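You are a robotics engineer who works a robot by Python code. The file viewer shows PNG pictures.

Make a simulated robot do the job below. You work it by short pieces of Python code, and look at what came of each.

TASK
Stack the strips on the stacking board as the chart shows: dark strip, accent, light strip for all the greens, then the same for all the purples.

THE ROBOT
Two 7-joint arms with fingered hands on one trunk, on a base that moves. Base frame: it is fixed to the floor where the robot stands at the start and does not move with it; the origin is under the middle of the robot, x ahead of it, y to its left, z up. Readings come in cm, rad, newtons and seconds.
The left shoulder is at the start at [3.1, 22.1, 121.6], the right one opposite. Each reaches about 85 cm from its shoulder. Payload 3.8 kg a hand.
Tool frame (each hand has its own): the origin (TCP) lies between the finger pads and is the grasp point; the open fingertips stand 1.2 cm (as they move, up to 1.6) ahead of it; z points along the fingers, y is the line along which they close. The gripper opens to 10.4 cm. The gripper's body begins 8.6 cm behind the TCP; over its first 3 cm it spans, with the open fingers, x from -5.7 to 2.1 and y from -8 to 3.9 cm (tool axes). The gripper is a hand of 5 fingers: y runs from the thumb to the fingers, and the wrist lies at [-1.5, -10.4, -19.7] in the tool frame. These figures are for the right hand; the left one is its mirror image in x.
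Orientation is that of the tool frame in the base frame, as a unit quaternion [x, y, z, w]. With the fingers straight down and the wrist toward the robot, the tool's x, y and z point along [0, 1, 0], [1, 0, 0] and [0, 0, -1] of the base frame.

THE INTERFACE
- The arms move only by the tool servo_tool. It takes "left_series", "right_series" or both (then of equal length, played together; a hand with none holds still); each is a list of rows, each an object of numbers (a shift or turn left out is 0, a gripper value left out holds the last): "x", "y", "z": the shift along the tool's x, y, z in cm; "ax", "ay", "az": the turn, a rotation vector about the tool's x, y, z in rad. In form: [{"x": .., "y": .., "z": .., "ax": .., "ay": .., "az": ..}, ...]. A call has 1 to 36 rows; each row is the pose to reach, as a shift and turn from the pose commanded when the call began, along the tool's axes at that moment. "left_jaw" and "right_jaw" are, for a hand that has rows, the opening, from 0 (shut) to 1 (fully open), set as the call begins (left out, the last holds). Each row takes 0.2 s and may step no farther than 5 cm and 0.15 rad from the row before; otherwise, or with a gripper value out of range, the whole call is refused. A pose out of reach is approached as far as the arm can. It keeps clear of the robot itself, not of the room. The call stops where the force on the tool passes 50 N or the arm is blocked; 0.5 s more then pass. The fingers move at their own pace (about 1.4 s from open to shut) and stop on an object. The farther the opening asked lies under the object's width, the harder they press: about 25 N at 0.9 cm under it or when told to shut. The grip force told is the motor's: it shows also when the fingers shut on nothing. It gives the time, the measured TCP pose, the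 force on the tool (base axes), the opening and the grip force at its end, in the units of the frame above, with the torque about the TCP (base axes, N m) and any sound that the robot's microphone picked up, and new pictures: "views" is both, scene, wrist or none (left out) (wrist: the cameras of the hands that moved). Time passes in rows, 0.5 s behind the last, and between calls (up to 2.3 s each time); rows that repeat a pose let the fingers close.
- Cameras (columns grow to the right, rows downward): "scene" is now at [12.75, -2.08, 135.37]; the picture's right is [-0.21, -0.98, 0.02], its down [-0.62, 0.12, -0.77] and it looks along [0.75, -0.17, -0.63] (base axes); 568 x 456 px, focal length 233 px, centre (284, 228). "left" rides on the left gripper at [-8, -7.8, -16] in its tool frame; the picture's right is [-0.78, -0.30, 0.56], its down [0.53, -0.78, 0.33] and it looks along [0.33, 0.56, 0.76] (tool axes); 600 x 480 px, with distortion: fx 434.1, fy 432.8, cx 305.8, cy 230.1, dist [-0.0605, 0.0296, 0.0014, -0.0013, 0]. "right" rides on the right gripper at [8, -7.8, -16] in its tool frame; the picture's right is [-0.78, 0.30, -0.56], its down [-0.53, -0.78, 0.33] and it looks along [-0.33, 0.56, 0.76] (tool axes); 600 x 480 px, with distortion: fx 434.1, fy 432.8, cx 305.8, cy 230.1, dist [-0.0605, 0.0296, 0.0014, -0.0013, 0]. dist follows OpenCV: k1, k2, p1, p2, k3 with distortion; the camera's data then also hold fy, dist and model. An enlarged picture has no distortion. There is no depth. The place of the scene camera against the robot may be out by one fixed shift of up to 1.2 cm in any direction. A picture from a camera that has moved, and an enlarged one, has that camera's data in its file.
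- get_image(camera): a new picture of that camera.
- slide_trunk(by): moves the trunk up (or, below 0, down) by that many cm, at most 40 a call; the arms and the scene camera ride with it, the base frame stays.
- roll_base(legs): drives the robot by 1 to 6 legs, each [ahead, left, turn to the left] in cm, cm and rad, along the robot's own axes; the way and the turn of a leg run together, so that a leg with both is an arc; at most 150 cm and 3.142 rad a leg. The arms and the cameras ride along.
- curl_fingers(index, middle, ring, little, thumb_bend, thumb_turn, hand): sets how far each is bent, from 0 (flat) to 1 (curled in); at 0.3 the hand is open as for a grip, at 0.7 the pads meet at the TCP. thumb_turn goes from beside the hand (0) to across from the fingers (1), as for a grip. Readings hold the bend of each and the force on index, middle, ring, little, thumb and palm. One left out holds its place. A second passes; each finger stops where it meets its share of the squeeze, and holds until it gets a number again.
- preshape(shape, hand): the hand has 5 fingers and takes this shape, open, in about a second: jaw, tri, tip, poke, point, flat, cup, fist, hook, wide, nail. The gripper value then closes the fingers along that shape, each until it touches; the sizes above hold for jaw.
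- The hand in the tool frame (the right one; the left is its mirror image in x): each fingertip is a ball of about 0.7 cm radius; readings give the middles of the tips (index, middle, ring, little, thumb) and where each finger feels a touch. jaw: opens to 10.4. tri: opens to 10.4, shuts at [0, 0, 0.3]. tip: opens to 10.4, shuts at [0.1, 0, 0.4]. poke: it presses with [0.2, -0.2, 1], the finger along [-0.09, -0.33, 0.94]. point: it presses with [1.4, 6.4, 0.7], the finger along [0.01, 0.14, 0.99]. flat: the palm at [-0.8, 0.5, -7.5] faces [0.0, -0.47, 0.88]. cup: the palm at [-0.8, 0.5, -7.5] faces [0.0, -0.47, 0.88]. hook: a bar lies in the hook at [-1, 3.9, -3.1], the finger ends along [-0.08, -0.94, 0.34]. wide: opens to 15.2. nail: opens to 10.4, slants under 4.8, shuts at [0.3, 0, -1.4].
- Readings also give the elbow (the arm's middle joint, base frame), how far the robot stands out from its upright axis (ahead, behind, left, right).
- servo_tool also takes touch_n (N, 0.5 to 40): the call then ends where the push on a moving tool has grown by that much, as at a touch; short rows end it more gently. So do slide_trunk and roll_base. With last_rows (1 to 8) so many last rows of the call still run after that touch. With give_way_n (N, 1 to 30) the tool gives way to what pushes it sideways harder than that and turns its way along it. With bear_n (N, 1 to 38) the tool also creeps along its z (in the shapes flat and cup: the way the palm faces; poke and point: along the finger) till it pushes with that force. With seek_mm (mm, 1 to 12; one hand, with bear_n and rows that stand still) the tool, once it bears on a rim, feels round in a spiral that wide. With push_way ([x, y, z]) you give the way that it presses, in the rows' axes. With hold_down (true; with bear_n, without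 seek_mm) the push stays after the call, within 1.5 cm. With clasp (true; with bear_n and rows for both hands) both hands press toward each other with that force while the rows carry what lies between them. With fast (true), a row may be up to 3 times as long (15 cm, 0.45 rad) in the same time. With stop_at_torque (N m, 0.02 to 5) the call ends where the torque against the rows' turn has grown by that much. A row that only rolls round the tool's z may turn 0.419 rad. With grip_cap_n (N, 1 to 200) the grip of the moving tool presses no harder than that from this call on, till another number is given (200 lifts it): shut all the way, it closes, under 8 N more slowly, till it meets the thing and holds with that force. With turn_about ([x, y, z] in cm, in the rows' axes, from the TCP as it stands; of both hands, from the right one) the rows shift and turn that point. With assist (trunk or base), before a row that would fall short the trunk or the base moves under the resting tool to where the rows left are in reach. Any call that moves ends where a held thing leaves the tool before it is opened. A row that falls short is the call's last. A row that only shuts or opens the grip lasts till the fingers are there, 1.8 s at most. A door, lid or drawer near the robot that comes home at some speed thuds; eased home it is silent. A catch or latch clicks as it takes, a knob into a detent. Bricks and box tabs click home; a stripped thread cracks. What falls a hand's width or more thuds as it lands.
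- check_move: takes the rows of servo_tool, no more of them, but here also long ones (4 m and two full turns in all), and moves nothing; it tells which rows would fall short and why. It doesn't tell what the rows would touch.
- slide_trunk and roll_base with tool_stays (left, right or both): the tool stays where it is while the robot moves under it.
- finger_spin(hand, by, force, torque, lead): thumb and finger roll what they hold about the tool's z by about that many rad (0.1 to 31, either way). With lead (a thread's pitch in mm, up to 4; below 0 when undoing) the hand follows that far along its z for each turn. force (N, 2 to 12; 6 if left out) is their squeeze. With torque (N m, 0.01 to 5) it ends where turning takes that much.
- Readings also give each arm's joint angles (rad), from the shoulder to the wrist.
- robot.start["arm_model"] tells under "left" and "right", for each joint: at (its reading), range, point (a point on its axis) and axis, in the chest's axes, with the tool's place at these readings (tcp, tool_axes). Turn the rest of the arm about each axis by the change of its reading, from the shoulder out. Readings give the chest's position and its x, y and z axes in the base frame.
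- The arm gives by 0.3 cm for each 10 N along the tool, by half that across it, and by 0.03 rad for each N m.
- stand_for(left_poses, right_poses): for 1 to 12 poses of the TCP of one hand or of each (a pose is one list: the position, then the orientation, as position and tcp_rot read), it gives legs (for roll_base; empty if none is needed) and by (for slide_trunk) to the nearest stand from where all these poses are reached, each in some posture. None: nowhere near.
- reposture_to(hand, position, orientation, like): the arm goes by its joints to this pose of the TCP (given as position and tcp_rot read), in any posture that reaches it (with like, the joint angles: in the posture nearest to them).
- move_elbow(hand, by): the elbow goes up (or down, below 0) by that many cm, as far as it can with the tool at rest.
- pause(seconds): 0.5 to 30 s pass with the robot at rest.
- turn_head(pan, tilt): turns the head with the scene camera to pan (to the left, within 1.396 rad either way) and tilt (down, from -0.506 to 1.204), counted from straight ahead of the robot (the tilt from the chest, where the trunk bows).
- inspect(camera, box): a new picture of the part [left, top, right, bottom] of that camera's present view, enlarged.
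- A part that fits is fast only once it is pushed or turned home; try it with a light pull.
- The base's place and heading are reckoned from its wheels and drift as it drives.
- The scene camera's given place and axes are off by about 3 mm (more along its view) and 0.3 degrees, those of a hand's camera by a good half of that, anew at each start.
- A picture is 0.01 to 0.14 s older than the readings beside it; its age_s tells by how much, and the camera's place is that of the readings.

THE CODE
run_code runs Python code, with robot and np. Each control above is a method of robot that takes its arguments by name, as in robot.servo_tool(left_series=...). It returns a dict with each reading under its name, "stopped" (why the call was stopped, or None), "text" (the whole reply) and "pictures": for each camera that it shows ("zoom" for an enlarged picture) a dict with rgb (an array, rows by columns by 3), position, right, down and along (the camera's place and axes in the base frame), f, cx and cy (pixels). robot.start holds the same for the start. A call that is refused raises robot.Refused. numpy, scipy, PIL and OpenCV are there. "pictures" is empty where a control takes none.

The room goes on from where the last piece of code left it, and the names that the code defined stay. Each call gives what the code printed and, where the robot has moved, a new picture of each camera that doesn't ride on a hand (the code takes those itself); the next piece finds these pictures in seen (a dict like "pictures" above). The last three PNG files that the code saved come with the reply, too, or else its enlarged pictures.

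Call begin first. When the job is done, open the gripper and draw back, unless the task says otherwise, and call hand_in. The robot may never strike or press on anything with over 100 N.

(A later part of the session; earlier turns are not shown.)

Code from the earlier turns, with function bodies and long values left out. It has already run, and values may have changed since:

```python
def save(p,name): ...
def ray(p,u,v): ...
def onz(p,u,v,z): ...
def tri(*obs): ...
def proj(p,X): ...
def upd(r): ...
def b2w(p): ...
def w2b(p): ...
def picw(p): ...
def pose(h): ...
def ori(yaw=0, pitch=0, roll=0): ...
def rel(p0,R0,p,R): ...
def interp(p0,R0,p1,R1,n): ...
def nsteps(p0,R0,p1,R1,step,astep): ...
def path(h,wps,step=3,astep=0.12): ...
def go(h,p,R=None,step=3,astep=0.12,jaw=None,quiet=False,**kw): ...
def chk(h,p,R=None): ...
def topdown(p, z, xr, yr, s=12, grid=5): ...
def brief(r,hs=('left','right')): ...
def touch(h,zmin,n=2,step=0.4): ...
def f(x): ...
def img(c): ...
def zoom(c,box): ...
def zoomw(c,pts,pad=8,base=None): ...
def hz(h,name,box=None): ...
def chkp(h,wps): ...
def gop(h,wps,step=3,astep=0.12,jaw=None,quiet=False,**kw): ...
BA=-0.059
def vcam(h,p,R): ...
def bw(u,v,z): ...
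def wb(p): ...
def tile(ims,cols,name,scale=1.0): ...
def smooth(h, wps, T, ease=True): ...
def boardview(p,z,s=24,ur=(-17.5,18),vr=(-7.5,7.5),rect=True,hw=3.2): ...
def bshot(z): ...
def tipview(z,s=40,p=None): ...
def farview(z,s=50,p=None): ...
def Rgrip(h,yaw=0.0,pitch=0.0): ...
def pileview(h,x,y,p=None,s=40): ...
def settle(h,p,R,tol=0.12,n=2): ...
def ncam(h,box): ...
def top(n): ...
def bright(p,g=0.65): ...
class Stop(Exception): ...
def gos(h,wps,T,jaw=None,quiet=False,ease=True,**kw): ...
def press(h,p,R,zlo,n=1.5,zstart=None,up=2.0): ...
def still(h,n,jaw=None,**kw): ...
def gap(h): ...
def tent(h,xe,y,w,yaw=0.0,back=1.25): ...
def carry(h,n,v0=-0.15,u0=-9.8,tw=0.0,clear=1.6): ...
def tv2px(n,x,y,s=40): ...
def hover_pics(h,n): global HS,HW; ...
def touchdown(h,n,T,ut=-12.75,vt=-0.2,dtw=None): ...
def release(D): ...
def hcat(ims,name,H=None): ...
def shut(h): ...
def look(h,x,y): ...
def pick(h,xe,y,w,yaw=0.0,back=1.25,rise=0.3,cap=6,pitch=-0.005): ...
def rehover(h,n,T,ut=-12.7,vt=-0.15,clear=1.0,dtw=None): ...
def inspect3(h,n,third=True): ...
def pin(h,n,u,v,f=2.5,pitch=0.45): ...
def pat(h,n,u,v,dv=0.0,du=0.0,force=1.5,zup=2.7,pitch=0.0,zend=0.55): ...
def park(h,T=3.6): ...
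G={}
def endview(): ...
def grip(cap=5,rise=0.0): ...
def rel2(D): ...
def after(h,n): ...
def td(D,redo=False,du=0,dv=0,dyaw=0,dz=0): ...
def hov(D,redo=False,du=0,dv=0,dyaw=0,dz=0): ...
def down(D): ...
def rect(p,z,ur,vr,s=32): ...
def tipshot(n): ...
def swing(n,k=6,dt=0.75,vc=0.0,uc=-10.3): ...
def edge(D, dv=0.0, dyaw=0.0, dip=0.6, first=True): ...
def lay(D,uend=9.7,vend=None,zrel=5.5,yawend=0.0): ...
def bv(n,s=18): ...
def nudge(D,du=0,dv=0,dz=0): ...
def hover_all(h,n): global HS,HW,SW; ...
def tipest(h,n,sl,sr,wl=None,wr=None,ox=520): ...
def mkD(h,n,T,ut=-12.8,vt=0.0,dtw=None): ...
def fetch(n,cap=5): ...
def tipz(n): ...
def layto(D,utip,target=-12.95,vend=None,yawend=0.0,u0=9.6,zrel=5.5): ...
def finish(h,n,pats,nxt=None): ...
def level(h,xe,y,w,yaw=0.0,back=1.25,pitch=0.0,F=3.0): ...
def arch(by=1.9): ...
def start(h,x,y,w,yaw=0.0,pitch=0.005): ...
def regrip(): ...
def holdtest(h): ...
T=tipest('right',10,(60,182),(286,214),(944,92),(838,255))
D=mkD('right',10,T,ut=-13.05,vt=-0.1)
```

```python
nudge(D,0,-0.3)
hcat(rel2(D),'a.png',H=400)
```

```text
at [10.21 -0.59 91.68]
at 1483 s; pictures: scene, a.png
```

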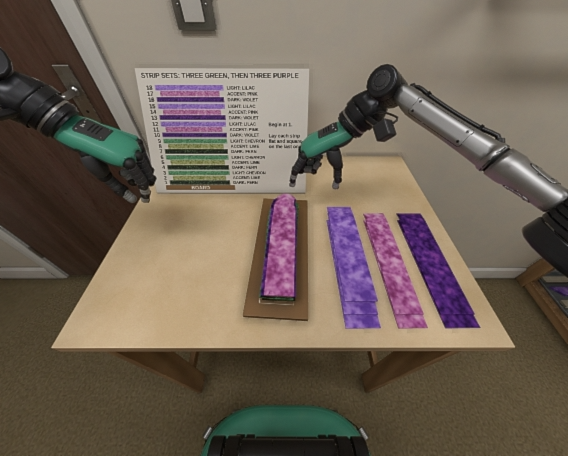

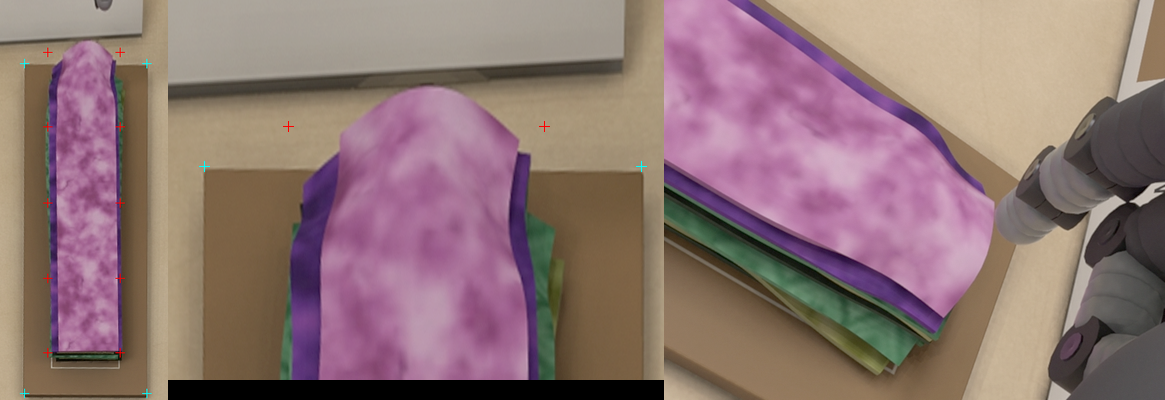

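```python
finish('right',11,[(12.1,-0.3,0.1)],('right',74.8,-13.3))
```

```text
pat [12.1  -0.32 87.04] over top 0.60 False
at 1500 s; pictures: scene, a.png
```

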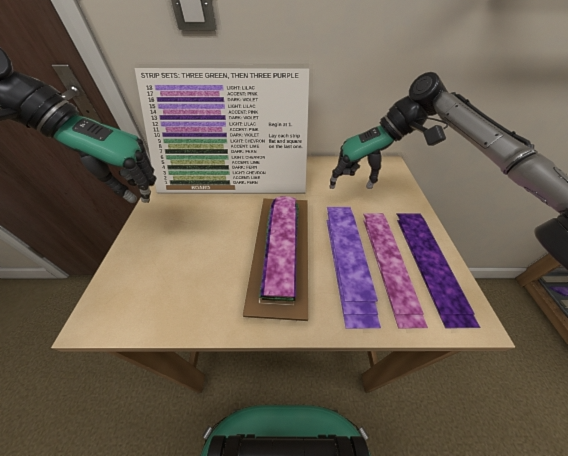

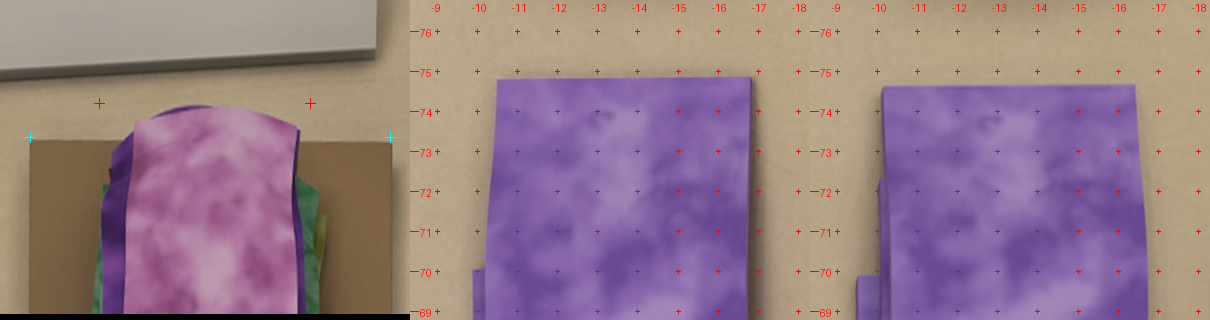

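```python
start('right',74.82,-13.55,6.3,pitch=0.002)
```

```text
level 0.002 [ 74.07 -13.43  83.06] 1.9 2.5
arch (4.37, -0.03) [0.6, 0.1, 0.0, 0.1, 3.4, 0.1] [ 74.13 -13.42  83.27]
arch (2.61, 0.08) [2.4, 0.1, 0.0, 0.0, 1.6, 0.0] [ 74.04 -13.39  83.26]
at 1509 s; pictures: scene, a.png
```

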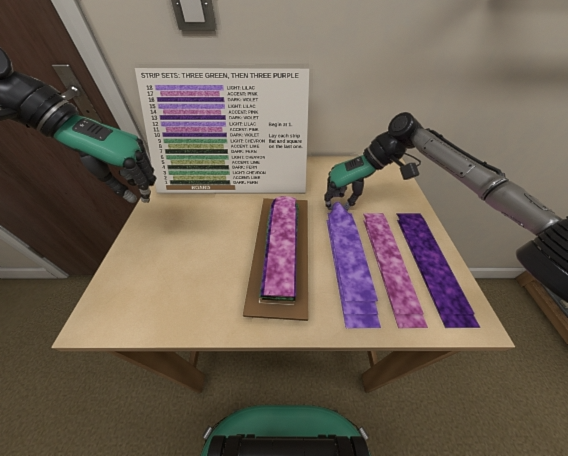

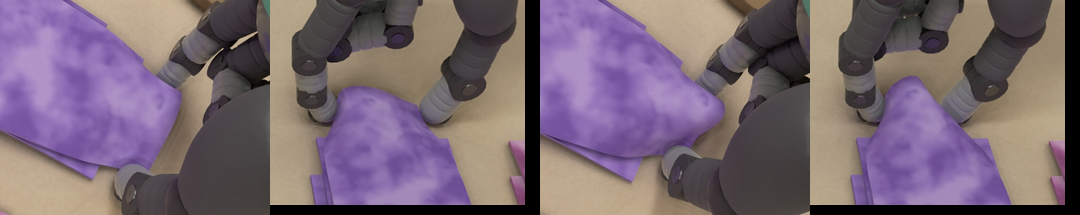

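```python
fetch(11)
```

```text
[(1.53, 0.11), (3.62, -0.03), (1.74, 0.15)]
grip at [ 73.44 -13.57  83.03]
[(1.31, 0.16), (0.33, 0.04), (0.33, 0.04), (0.33, 0.04)] 4.4
hold (0.33, 0.04) (0.33, 0.04) 1.2
peeled (0.33, 0.04)
hover [-10.1    0.4  111.05] (0.33, 0.04)
swing v [ 0.88 -0.06  0.88 -0.06  0.88  0.  ] mean rel last [-0.05  0.41] amp [0.05 0.47] q 0.99
at 1544 s; pictures: scene, b.png, a.png
```

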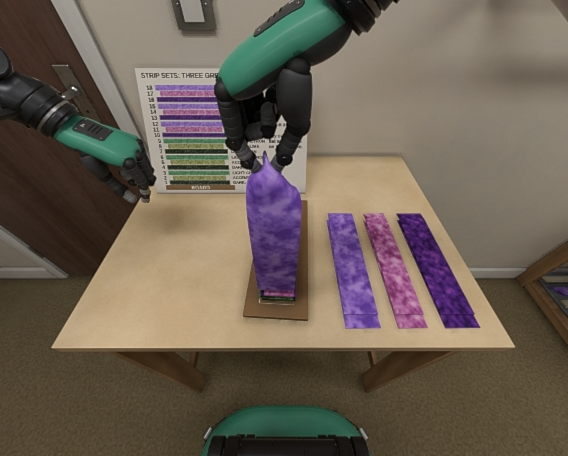

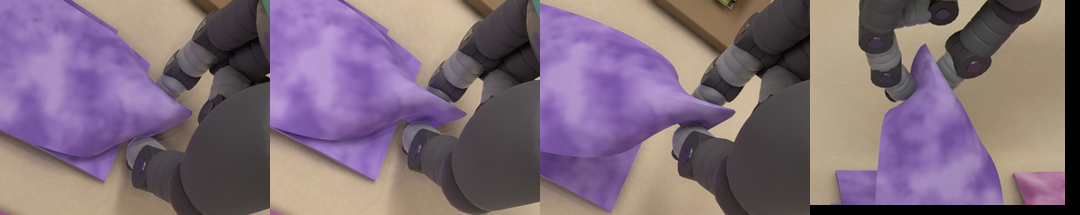

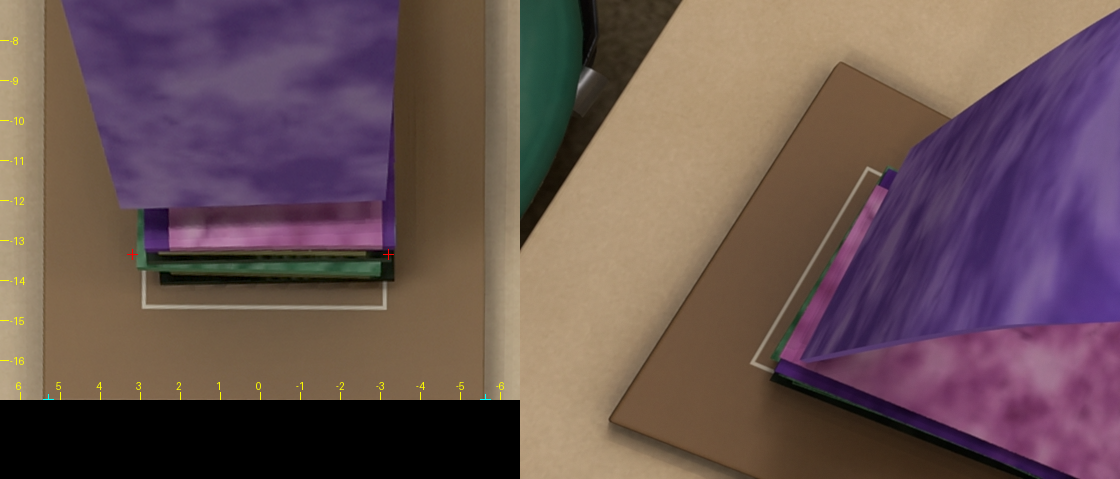

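```python
T=tipest('right',11,(120,209),(385,200),(911,147),(801,362))
D=mkD('right',11,T,ut=-13.15,vt=-0.05)
hcat(edge(D,dip=0.5),'a.png')
```

```text
corner z 88.14 res [0.01 0.17]
corner z 87.78 res [0.01 0.22]
tip [-12.89   0.48  87.96] width 6.37 twist 0.062 off [ -2.79   0.08 -23.09] hand yaw -0.006
{'u': -10.37, 'v': -0.3, 'z': 109.53, 'yaw': -0.07, 'h': 'right', 'n': 11, 'vt': -0.05}
down [ -6.35  -0.27 107.39] (0.33, 0.04)
at 1558 s; pictures: scene, a.png
```

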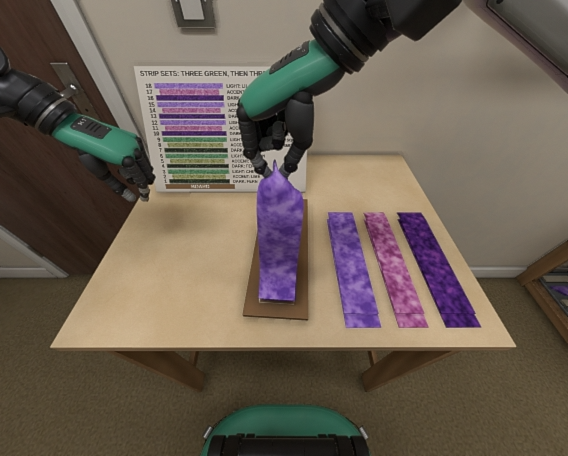

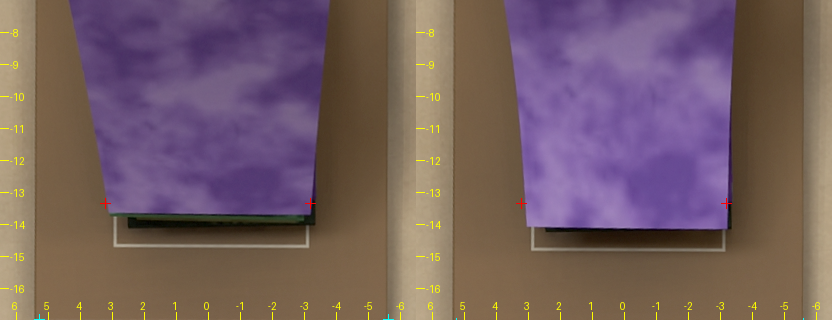

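```python
hcat(layto(D,-14.1,target=-13.05,vend=-0.1,yawend=0.0),'a.png',H=520)
```

```text
laid [ 9.71 -0.05 91.88] (0.25, 0.08)
  tip -14.03 dv 0.00 q 0.99 hand [ 9.71 -0.05 91.88]
  tip -13.85 dv -0.05 q 0.99 hand [10.06 -0.17 91.93]
  tip -13.10 dv -0.05 q 1.00 hand [10.88 -0.06 91.88]
at 1566 s; pictures: scene, a.png
```

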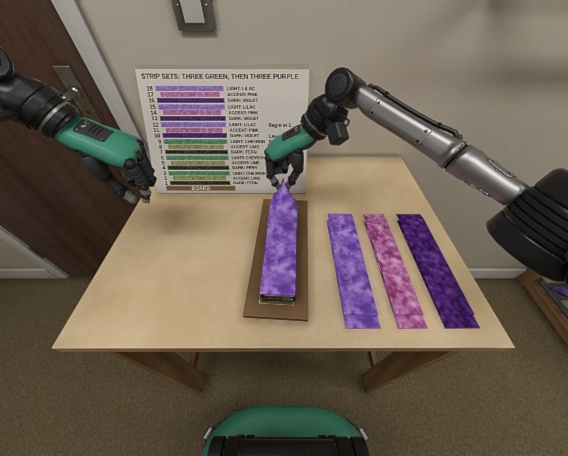

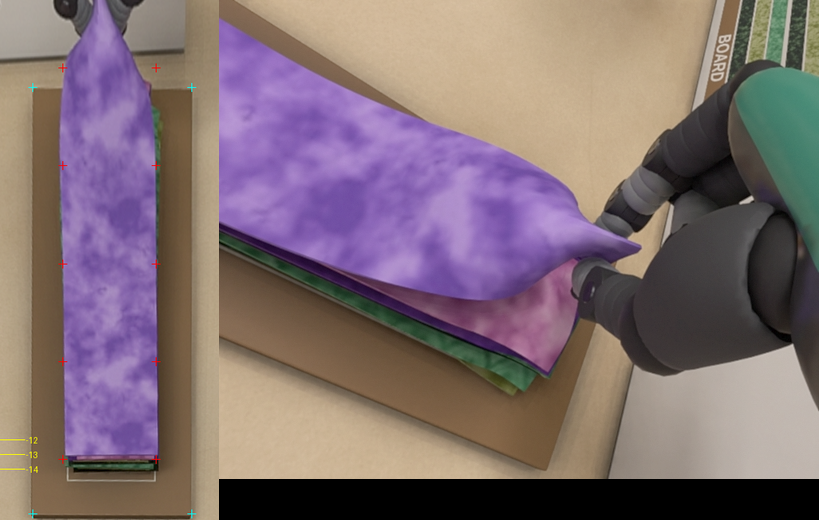

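```python
hcat(rel2(D),'a.png',H=400)
```

```text
at 1570 s; pictures: scene, a.png
```

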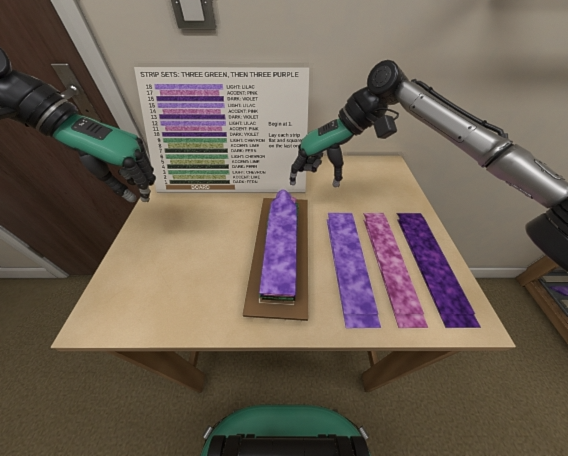

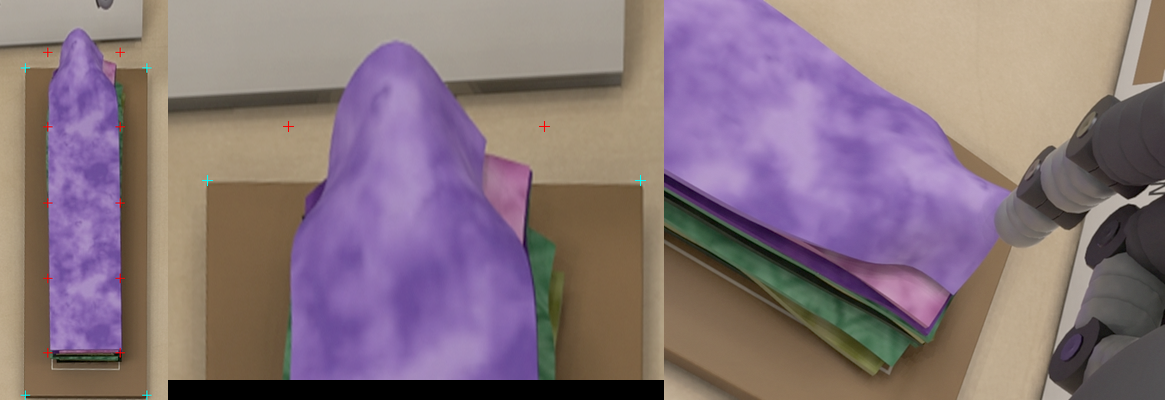

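```python
def finish(h,n,pats,nxt=None,zup=2.9):
    s=1 if h=='left' else -1
    shut(h)
    for u,v,dv in pats: pat(h,n,u,v,dv=dv,zup=zup,zend=0.45)
    gos(h,[(bw(12,7*s,top(n)+5.5),Rgrip(h,BA))],1.6,quiet=True)
    ims=[farview(top(n),s=33)]
    hcat(ims+(look(*nxt) if nxt else []),'a.png')
finish('right',12,[(9.3,0.1,-0.3),(11.0,-0.1,-0.7),(12.3,-0.1,-0.6)],('right',72.4,-31.3),zup=3.5)
```

```text
pat [ 9.41 -0.01 87.15] over top 0.42 False
pat [11.05 -0.17 87.23] over top 0.50 False
pat [12.25 -0.14 87.29] over top 0.56 False
at 1600 s; pictures: scene, a.png
```

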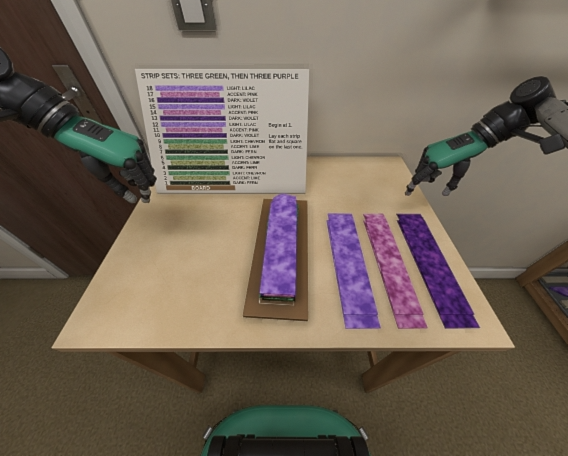

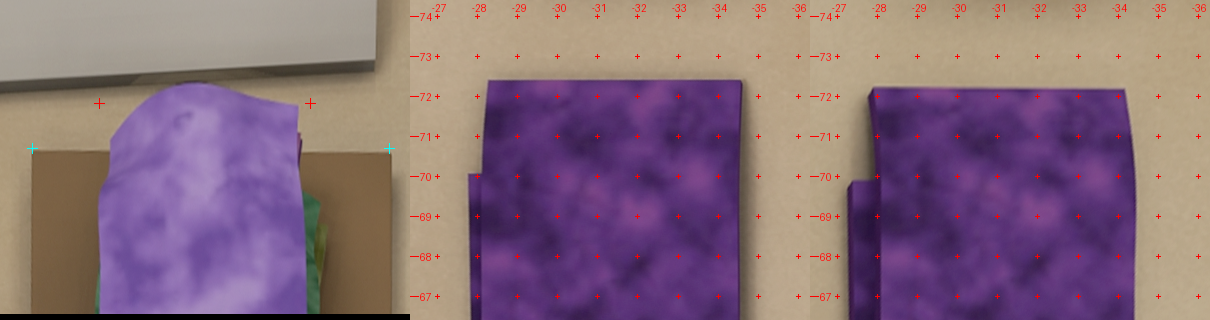

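```python
start('right',72.4,-31.35,6.3,pitch=0.002)
```

```text
level 0.002 [ 71.7  -31.17  83.22] 2.3 1.0
arch (4.22, -0.1) [1.1, 0.0, 0.0, 0.1, 2.1, 0.0] [ 71.73 -31.13  83.28]
arch (2.61, -0.22) [3.2, 0.0, 0.0, 0.0, 0.1, 0.0] [ 71.74 -31.18  83.26]
at 1607 s; pictures: scene, a.png
```

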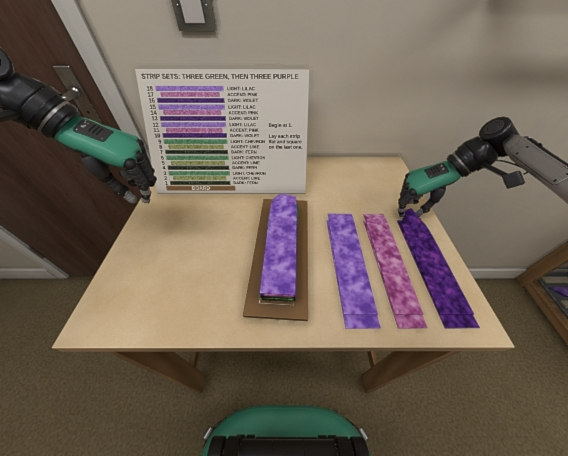

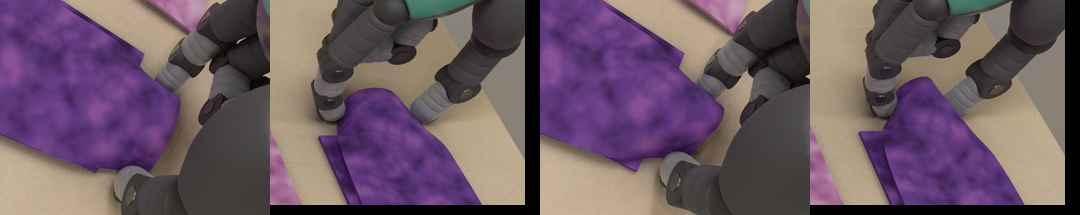

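```python
def fetch(n,cap=5):
    h=G['h']; ims=regrip()+grip(cap); tile(ims[1:],3,'b.png',0.4)
    if holdtest(h):
        carry(h,n,clear=1.3,v0=0.0,u0=-10.2)
        hcat(hover_all(h,n),'a.png')
fetch(12)
```

```text
[(1.55, -0.1), (3.07, 0.07), (1.59, 0.16)]
grip at [ 71.11 -31.38  83.47]
[(0.6, 0.07), (0.12, 0.15), (0.12, 0.15), (0.12, 0.15)] 4.7
hold (0.12, 0.15) (0.12, 0.15) 1.04
peeled (0.12, 0.15)
hover [-10.24  -0.09 111.29] (0.12, 0.15)
swing v [-0.03 -0.53 -0.88  0.06 -0.84  0.  ] mean rel last [ 0.09 -0.41] amp [0.12 0.47] q 0.98
at 1646 s; pictures: scene, b.png, a.png
```

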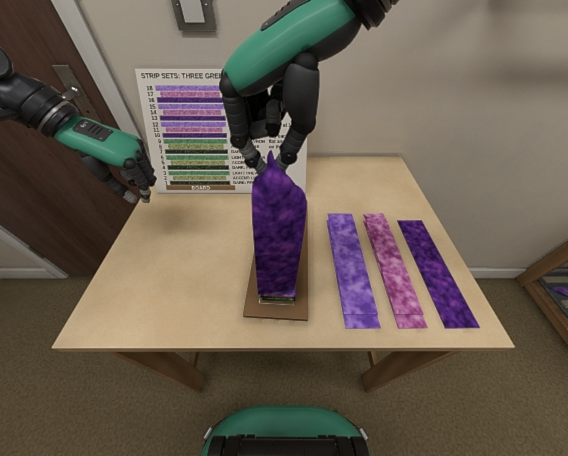

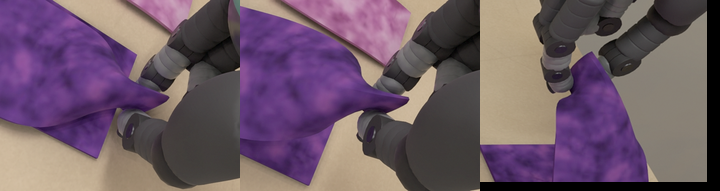

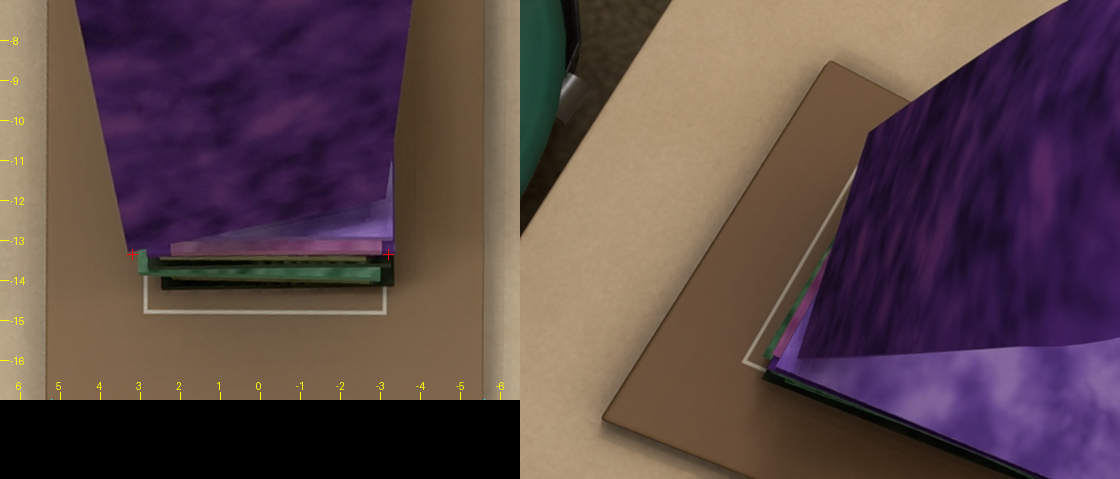

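```python
T=tipest('right',12,(129,252),(385,198),(868,132),(798,359))
D=mkD('right',12,T,ut=-13.1,vt=-0.05)
hcat(edge(D,dip=0.5),'a.png')
```

```text
corner z 89.07 res [0.01 0.2 ]
corner z 88.61 res [0.01 0.25]
tip [-13.53  -0.48  88.84] width 6.23 twist 0.243 off [ -3.28  -0.39 -22.45] hand yaw -0.008
{'u': -9.82, 'v': -0.46, 'z': 109.18, 'yaw': -0.25, 'h': 'right', 'n': 12, 'vt': -0.05}
down [ -5.92  -0.52 106.96] (0.14, 0.15)
at 1660 s; pictures: scene, a.png
```

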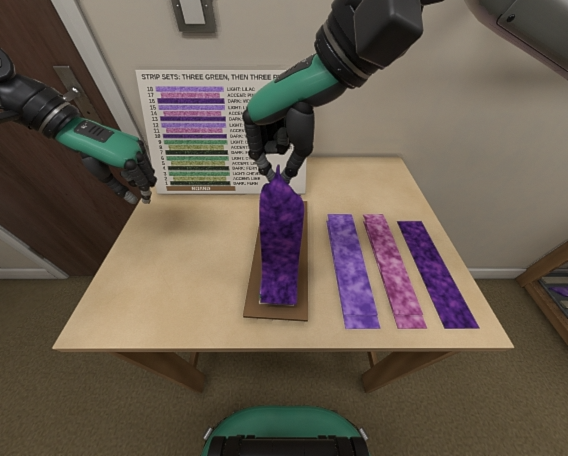

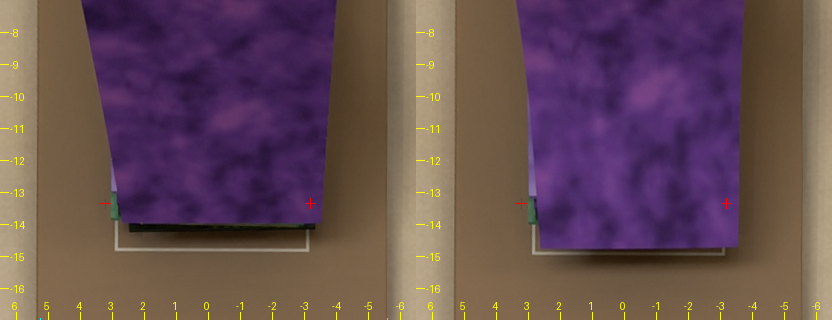

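```python
D['z']+=0.4
hcat(edge(D,dv=0.35,dip=0.5,first=False),'a.png')
```

```text
down [ -5.76   0.02 107.42] (0.14, 0.15)
at 1677 s; pictures: scene, a.png
```

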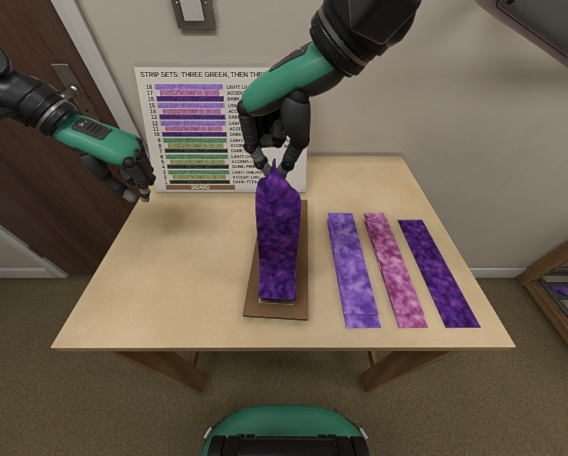

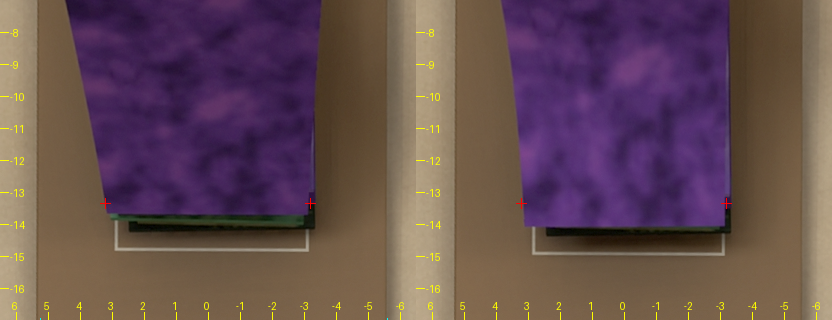

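```python
hcat(layto(D,-14.05,target=-13.05,vend=-0.2,yawend=-0.02),'a.png',H=500)
```

```text
laid [ 9.68 -0.35 92.21] (0.23, 0.1)
  tip -13.98 dv 0.03 q 0.99 hand [ 9.68 -0.35 92.21]
  tip -13.98 dv 0.03 q 0.99 hand [10.1  -0.11 92.46]
  tip -13.40 dv 0.03 q 0.99 hand [11.01 -0.33 92.05]
  tip -13.33 dv 0.00 q 0.99 hand [11.13 -0.14 92.19]
  tip -13.08 dv 0.00 q 0.99 hand [11.19 -0.28 92.14]
at 1688 s; pictures: scene, a.png
```

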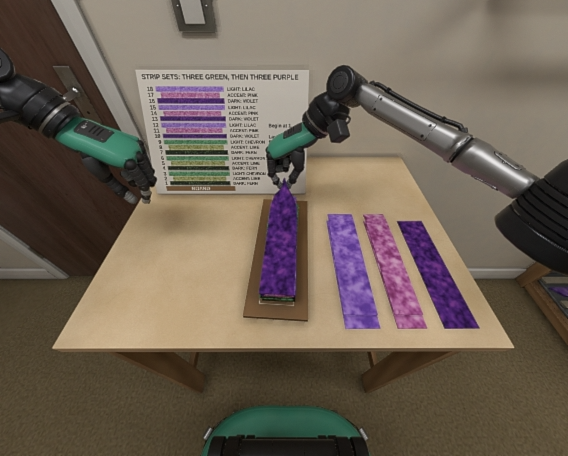

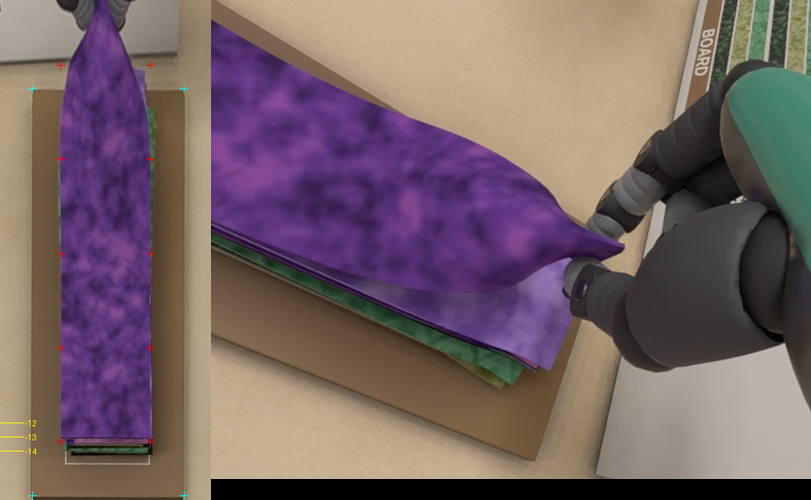

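```python
hcat(rel2(D),'a.png',H=380)
```

```text
at 1691 s; pictures: scene, a.png
```

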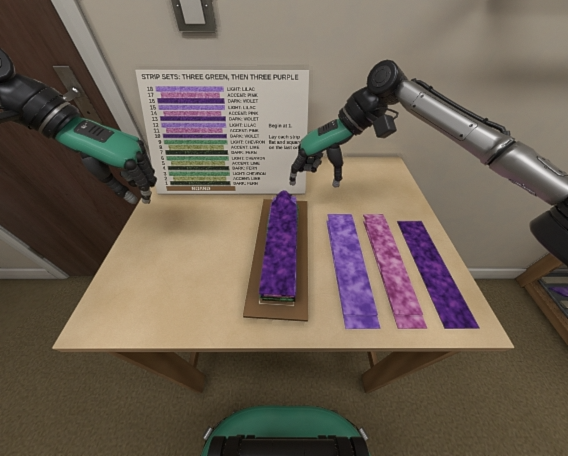

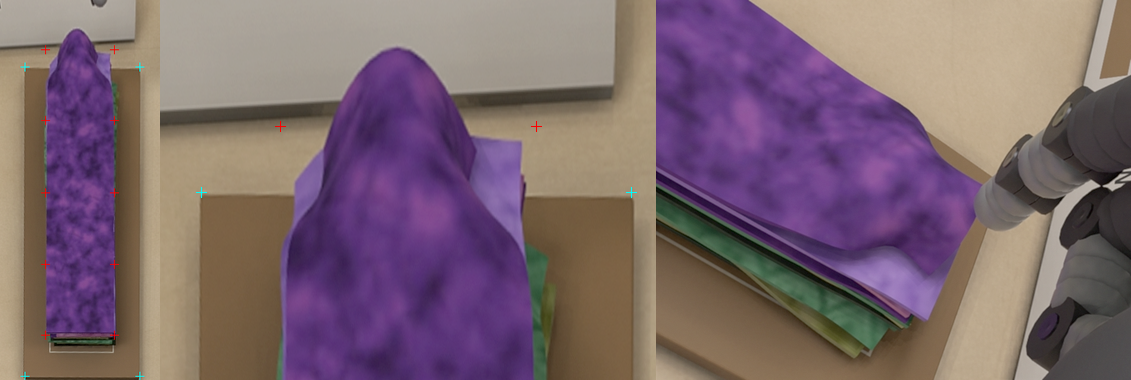

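```python
finish('right',13,[(9.3,0.1,-0.1),(11.0,0.1,-0.2),(12.3,0.1,-0.2)],('right',72.4,-22.3),zup=3.5)
```

```text
pat [ 9.45  0.14 87.73] over top 0.71 True
pat [11.05  0.09 87.74] over top 0.72 True
pat [12.42  0.18 87.52] over top 0.50 True
at 1724 s; pictures: scene, a.png
```

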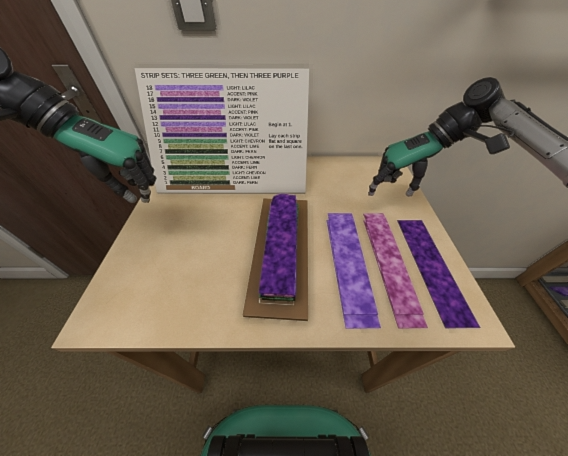

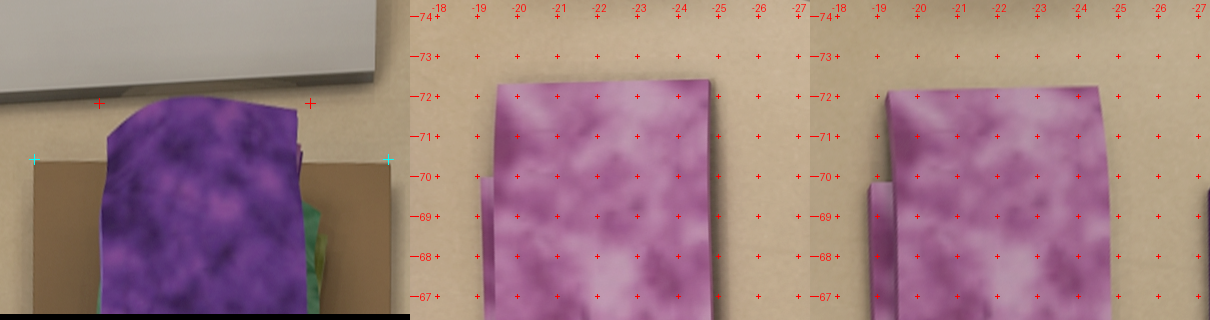

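```python
start('right',72.35,-22.1,5.3,yaw=0.02,pitch=0.003)
```

```text
level 0.003 [ 71.8  -22.11  83.2 ] 0.1 3.4
 level -0.007 [ 71.66 -22.02  83.19] 2.4 0.3
 level -0.003 [ 71.53 -22.1   83.26] 3.9 0.1
 level 0.001 [ 71.78 -22.23  83.18] 3.4 0.0
 level 0.005 [ 71.75 -21.98  83.14] 0.1 4.1
 level 0.001 [ 71.69 -22.11  83.17] 2.7 0.0
arch (2.97, 0.02) [1.6, 0.0, 0.0, 0.0, 0.2, 0.0] [ 71.76 -22.18  83.16]
arch (2.36, -0.1) [0.9, 0.1, 0.1, 0.0, 2.1, 0.0] [ 71.77 -22.23  83.05]
at 1747 s; pictures: scene, a.png
```

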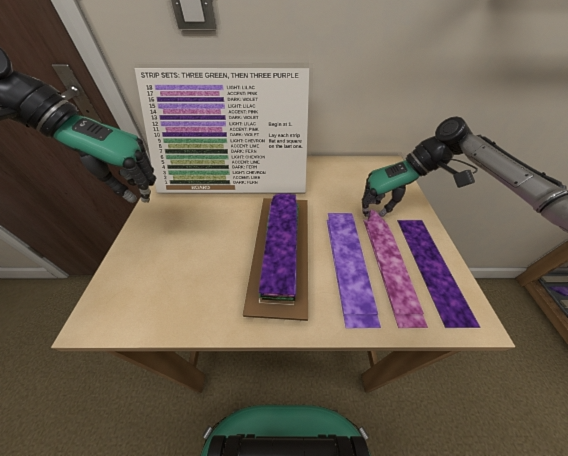

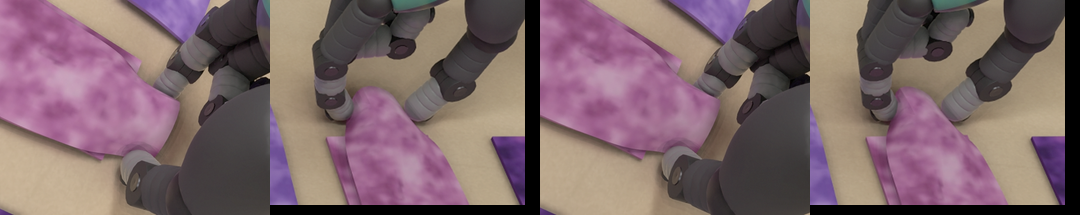

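```python
fetch(13)
```

```text
[(1.4, -0.14), (3.28, -0.1), (1.51, -0.06)]
grip at [ 70.75 -22.22  83.21]
[(0.59, -0.1), (0.22, -0.02), (0.22, -0.02), (0.22, -0.02)] 5.3
hold (0.22, -0.02) (0.22, -0.02) 1.01
peeled (0.22, -0.02)
hover [-10.14   0.   111.61] (0.22, -0.02)
swing v [-0.19  0.75 -0.12  0.59  0.38  0.  ] mean rel last [0.   0.28] amp [0.03 0.47] q 0.98
at 1783 s; pictures: scene, b.png, a.png
```

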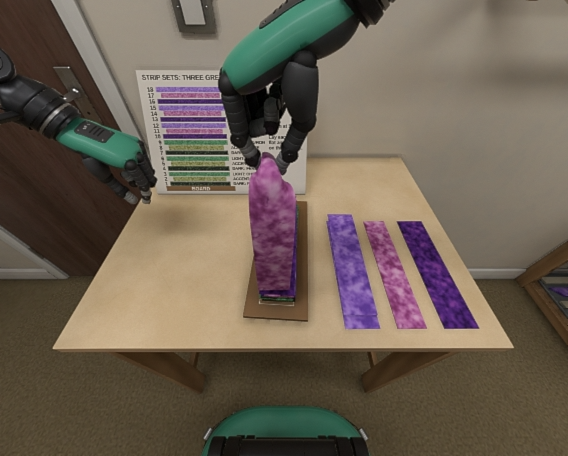

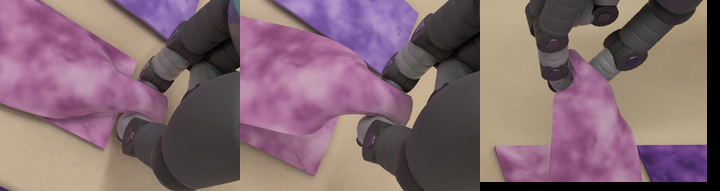

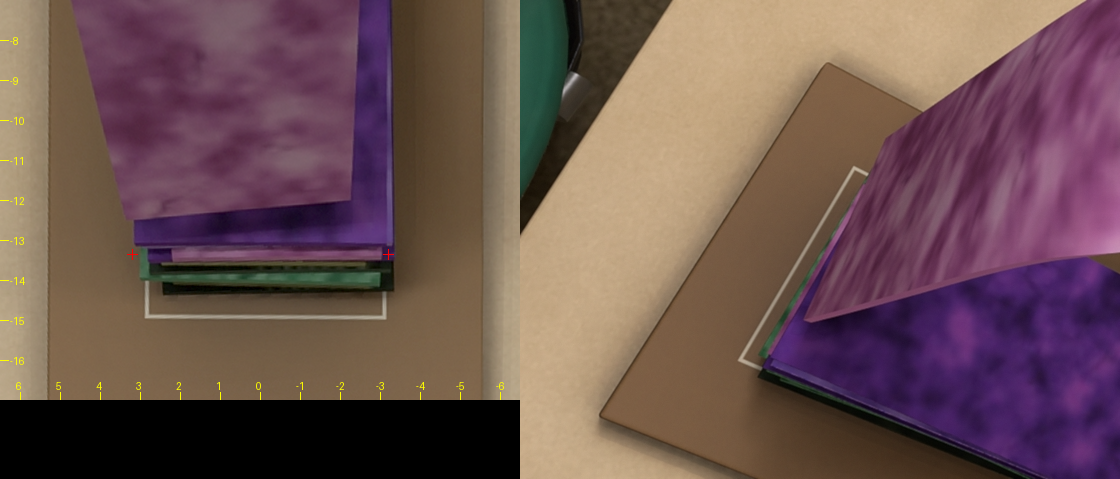

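```python
T=tipest('right',13,(127,220),(350,200),(887,138),(806,321))
D=mkD('right',13,T,ut=-13.1,vt=-0.05)
print(D)
hcat(edge(D,dip=0.5),'a.png')
```

```text
corner z 89.80 res [0.01 0.2 ]
corner z 89.38 res [0.01 0.21]
tip [-13.5    0.61  89.59] width 5.24 twist 0.129 off [ -3.36   0.61 -22.02] hand yaw -0.002
{'u': -9.84, 'v': -1.09, 'z': 109.04, 'yaw': -0.13, 'h': 'right', 'n': 13, 'vt': -0.05}
{'u': np.float64(-9.842962848500719), 'v': np.float64(-1.0872313510741598), 'z': np.float64(109.0400000000007), 'yaw': np.float64(-0.13099553870773137), 'h': 'right', 'n': 13, 'vt': -0.05}
down [ -5.77  -1.07 106.89] (0.22, -0.02)
at 1798 s; pictures: scene, a.png
```

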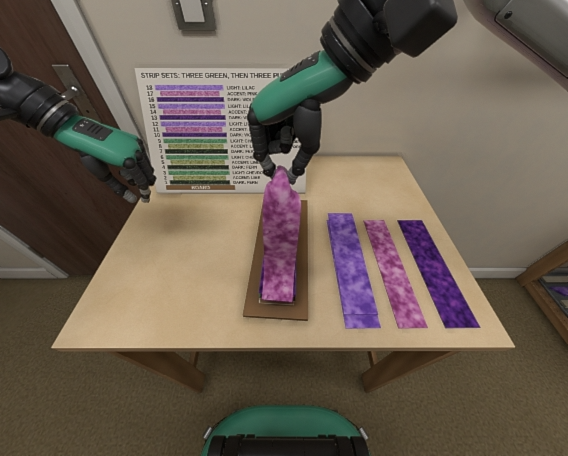

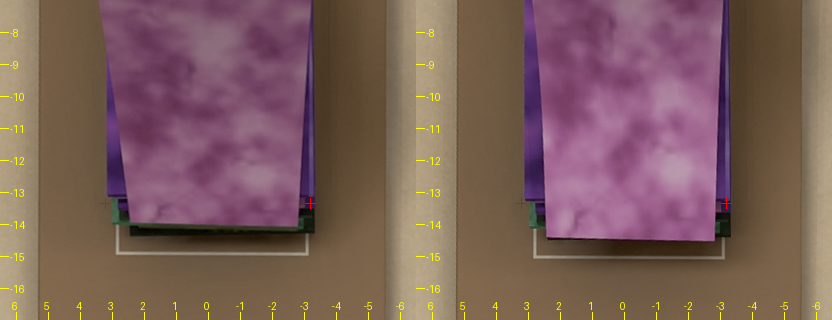

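```python
hcat(layto(D,-14.45,target=-13.05,vend=-0.15,yawend=0),'a.png',H=500)
```

```text
laid [ 9.52 -0.11 92.4 ] (0.22, -0.02)
  tip -13.80 dv -0.10 q 0.98 hand [ 9.52 -0.11 92.4 ]
  tip -13.10 dv -0.23 q 0.98 hand [10.22 -0.17 92.51]
at 1805 s; pictures: scene, a.png
```

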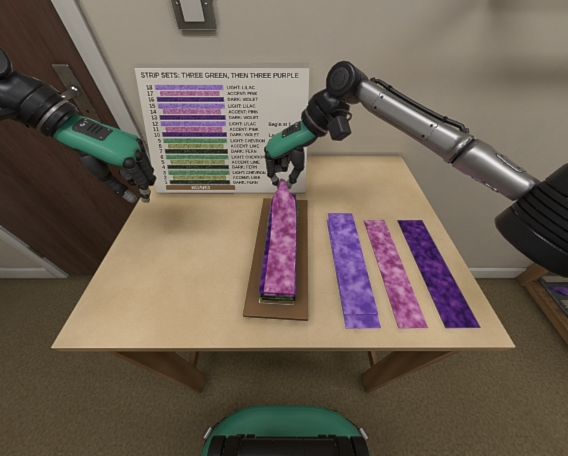

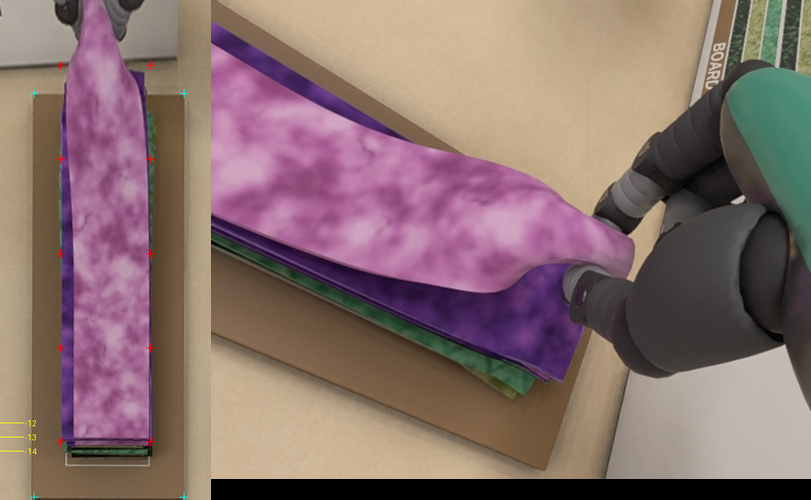

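```python
import inspect
def unlay(D,du=0.9):
    h=D['h']; e=np.array([D['u']+4.0+du,D['v'],D['z']-2.2]); q=wb(pose(h)[0]); wps=[]
    for a,b in ((0.25,0.1),(0.5,0.15),(0.75,0.1)):
        p=q+(e-q)*a+np.array([b,0,b])*0.6
        wps.append((bw(*p),Rgrip(h,BA+D['yaw']*a)))
    wps.append((bw(*e),Rgrip(h,BA+D['yaw'])))
    gos(h,wps,6.0,quiet=True); print('unlaid',wb(pose(h)[0]).round(2),gap(h))
    return tipview(top(D['n']+1),s=32)
i0=unlay(D)
hcat([i0]+edge(D,dv=0.32,dip=0.5,first=False),'a.png')
```

```text
unlaid [ -4.96  -1.01 106.96] (0.22, -0.02)
down [ -5.83  -0.79 106.95] (0.22, -0.02)
at 1828 s; pictures: scene, a.png
```

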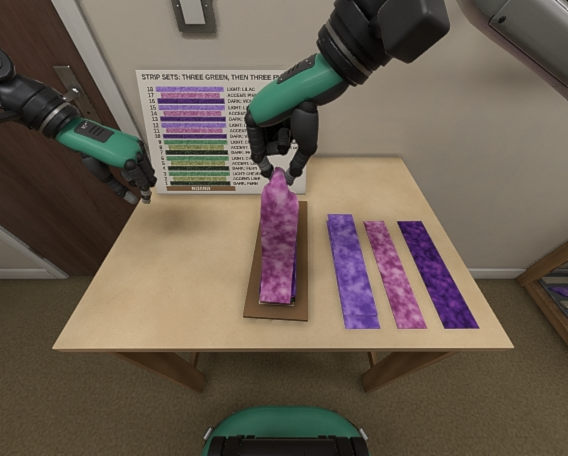

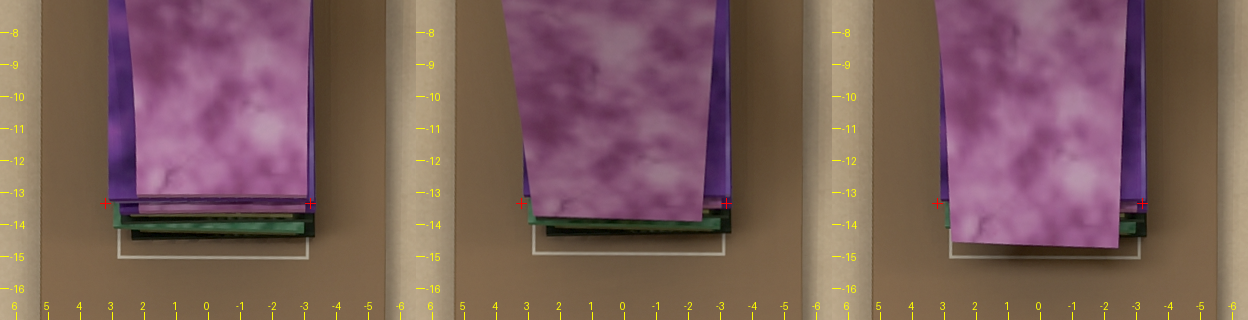

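```python
hcat(layto(D,-14.62,target=-13.05,vend=-0.15,yawend=0),'a.png',H=500)
```

```text
laid [ 9.44 -0.19 92.36] (0.22, -0.02)
  tip -13.97 dv -0.10 q 0.99 hand [ 9.44 -0.19 92.36]
  tip -13.09 dv -0.28 q 0.99 hand [10.13 -0.15 92.49]
at 1835 s; pictures: scene, a.png
```

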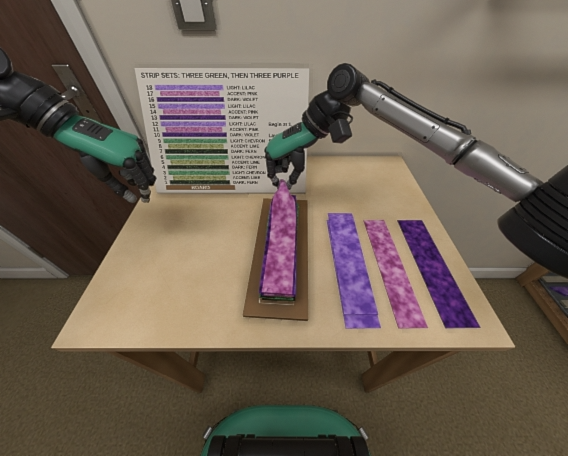

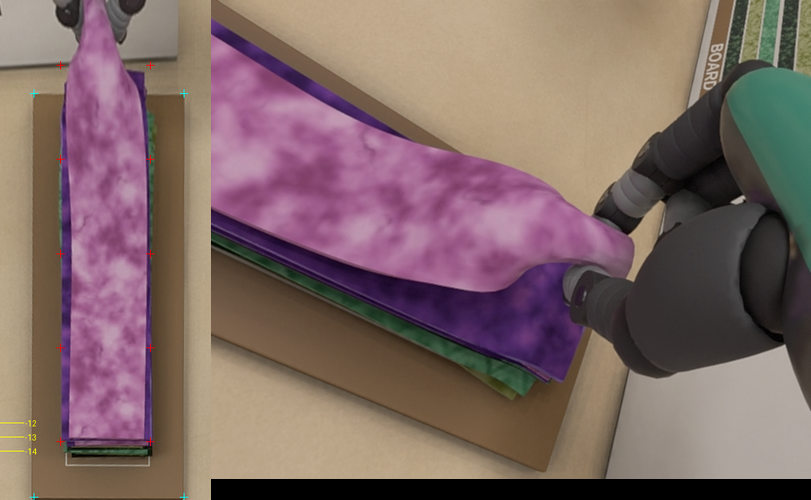

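```python
hcat(rel2(D),'a.png',H=380)
```

```text
at 1839 s; pictures: scene, a.png
```

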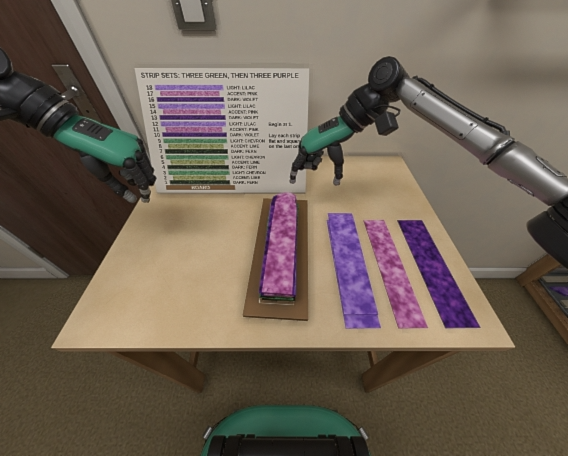

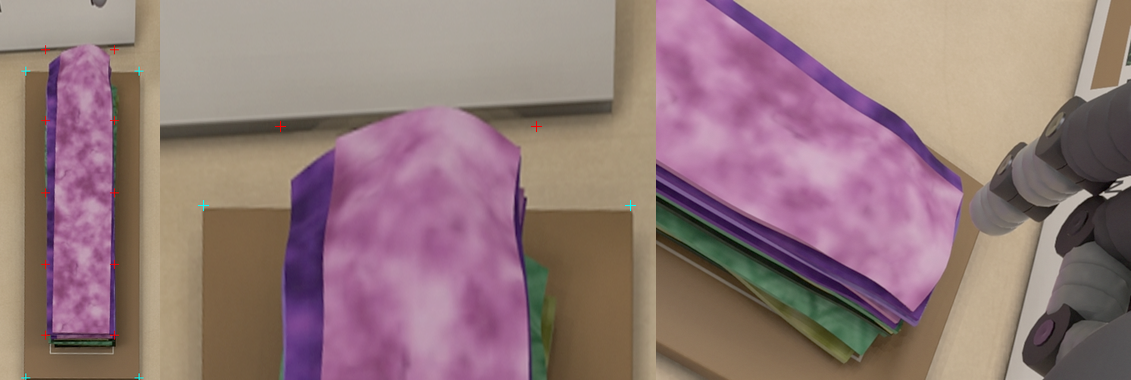

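```python
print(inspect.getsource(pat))
finish('right',14,[(11.0,-0.55,0.2),(12.2,-0.55,0.3)],('right',72.4,-13.4),zup=3.2)
```

```text
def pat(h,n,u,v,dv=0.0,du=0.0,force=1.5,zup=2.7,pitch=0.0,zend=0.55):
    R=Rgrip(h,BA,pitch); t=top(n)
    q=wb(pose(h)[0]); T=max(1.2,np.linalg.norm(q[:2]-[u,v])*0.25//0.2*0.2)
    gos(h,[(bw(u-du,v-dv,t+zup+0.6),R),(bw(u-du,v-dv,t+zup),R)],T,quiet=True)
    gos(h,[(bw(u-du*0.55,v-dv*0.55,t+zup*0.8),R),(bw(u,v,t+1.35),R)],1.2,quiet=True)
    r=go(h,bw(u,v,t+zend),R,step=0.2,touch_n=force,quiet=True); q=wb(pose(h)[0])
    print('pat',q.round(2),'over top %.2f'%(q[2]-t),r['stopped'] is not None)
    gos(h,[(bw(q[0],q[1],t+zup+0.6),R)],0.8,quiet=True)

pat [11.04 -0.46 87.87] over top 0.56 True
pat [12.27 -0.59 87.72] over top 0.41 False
at 1863 s; pictures: scene, a.png
```

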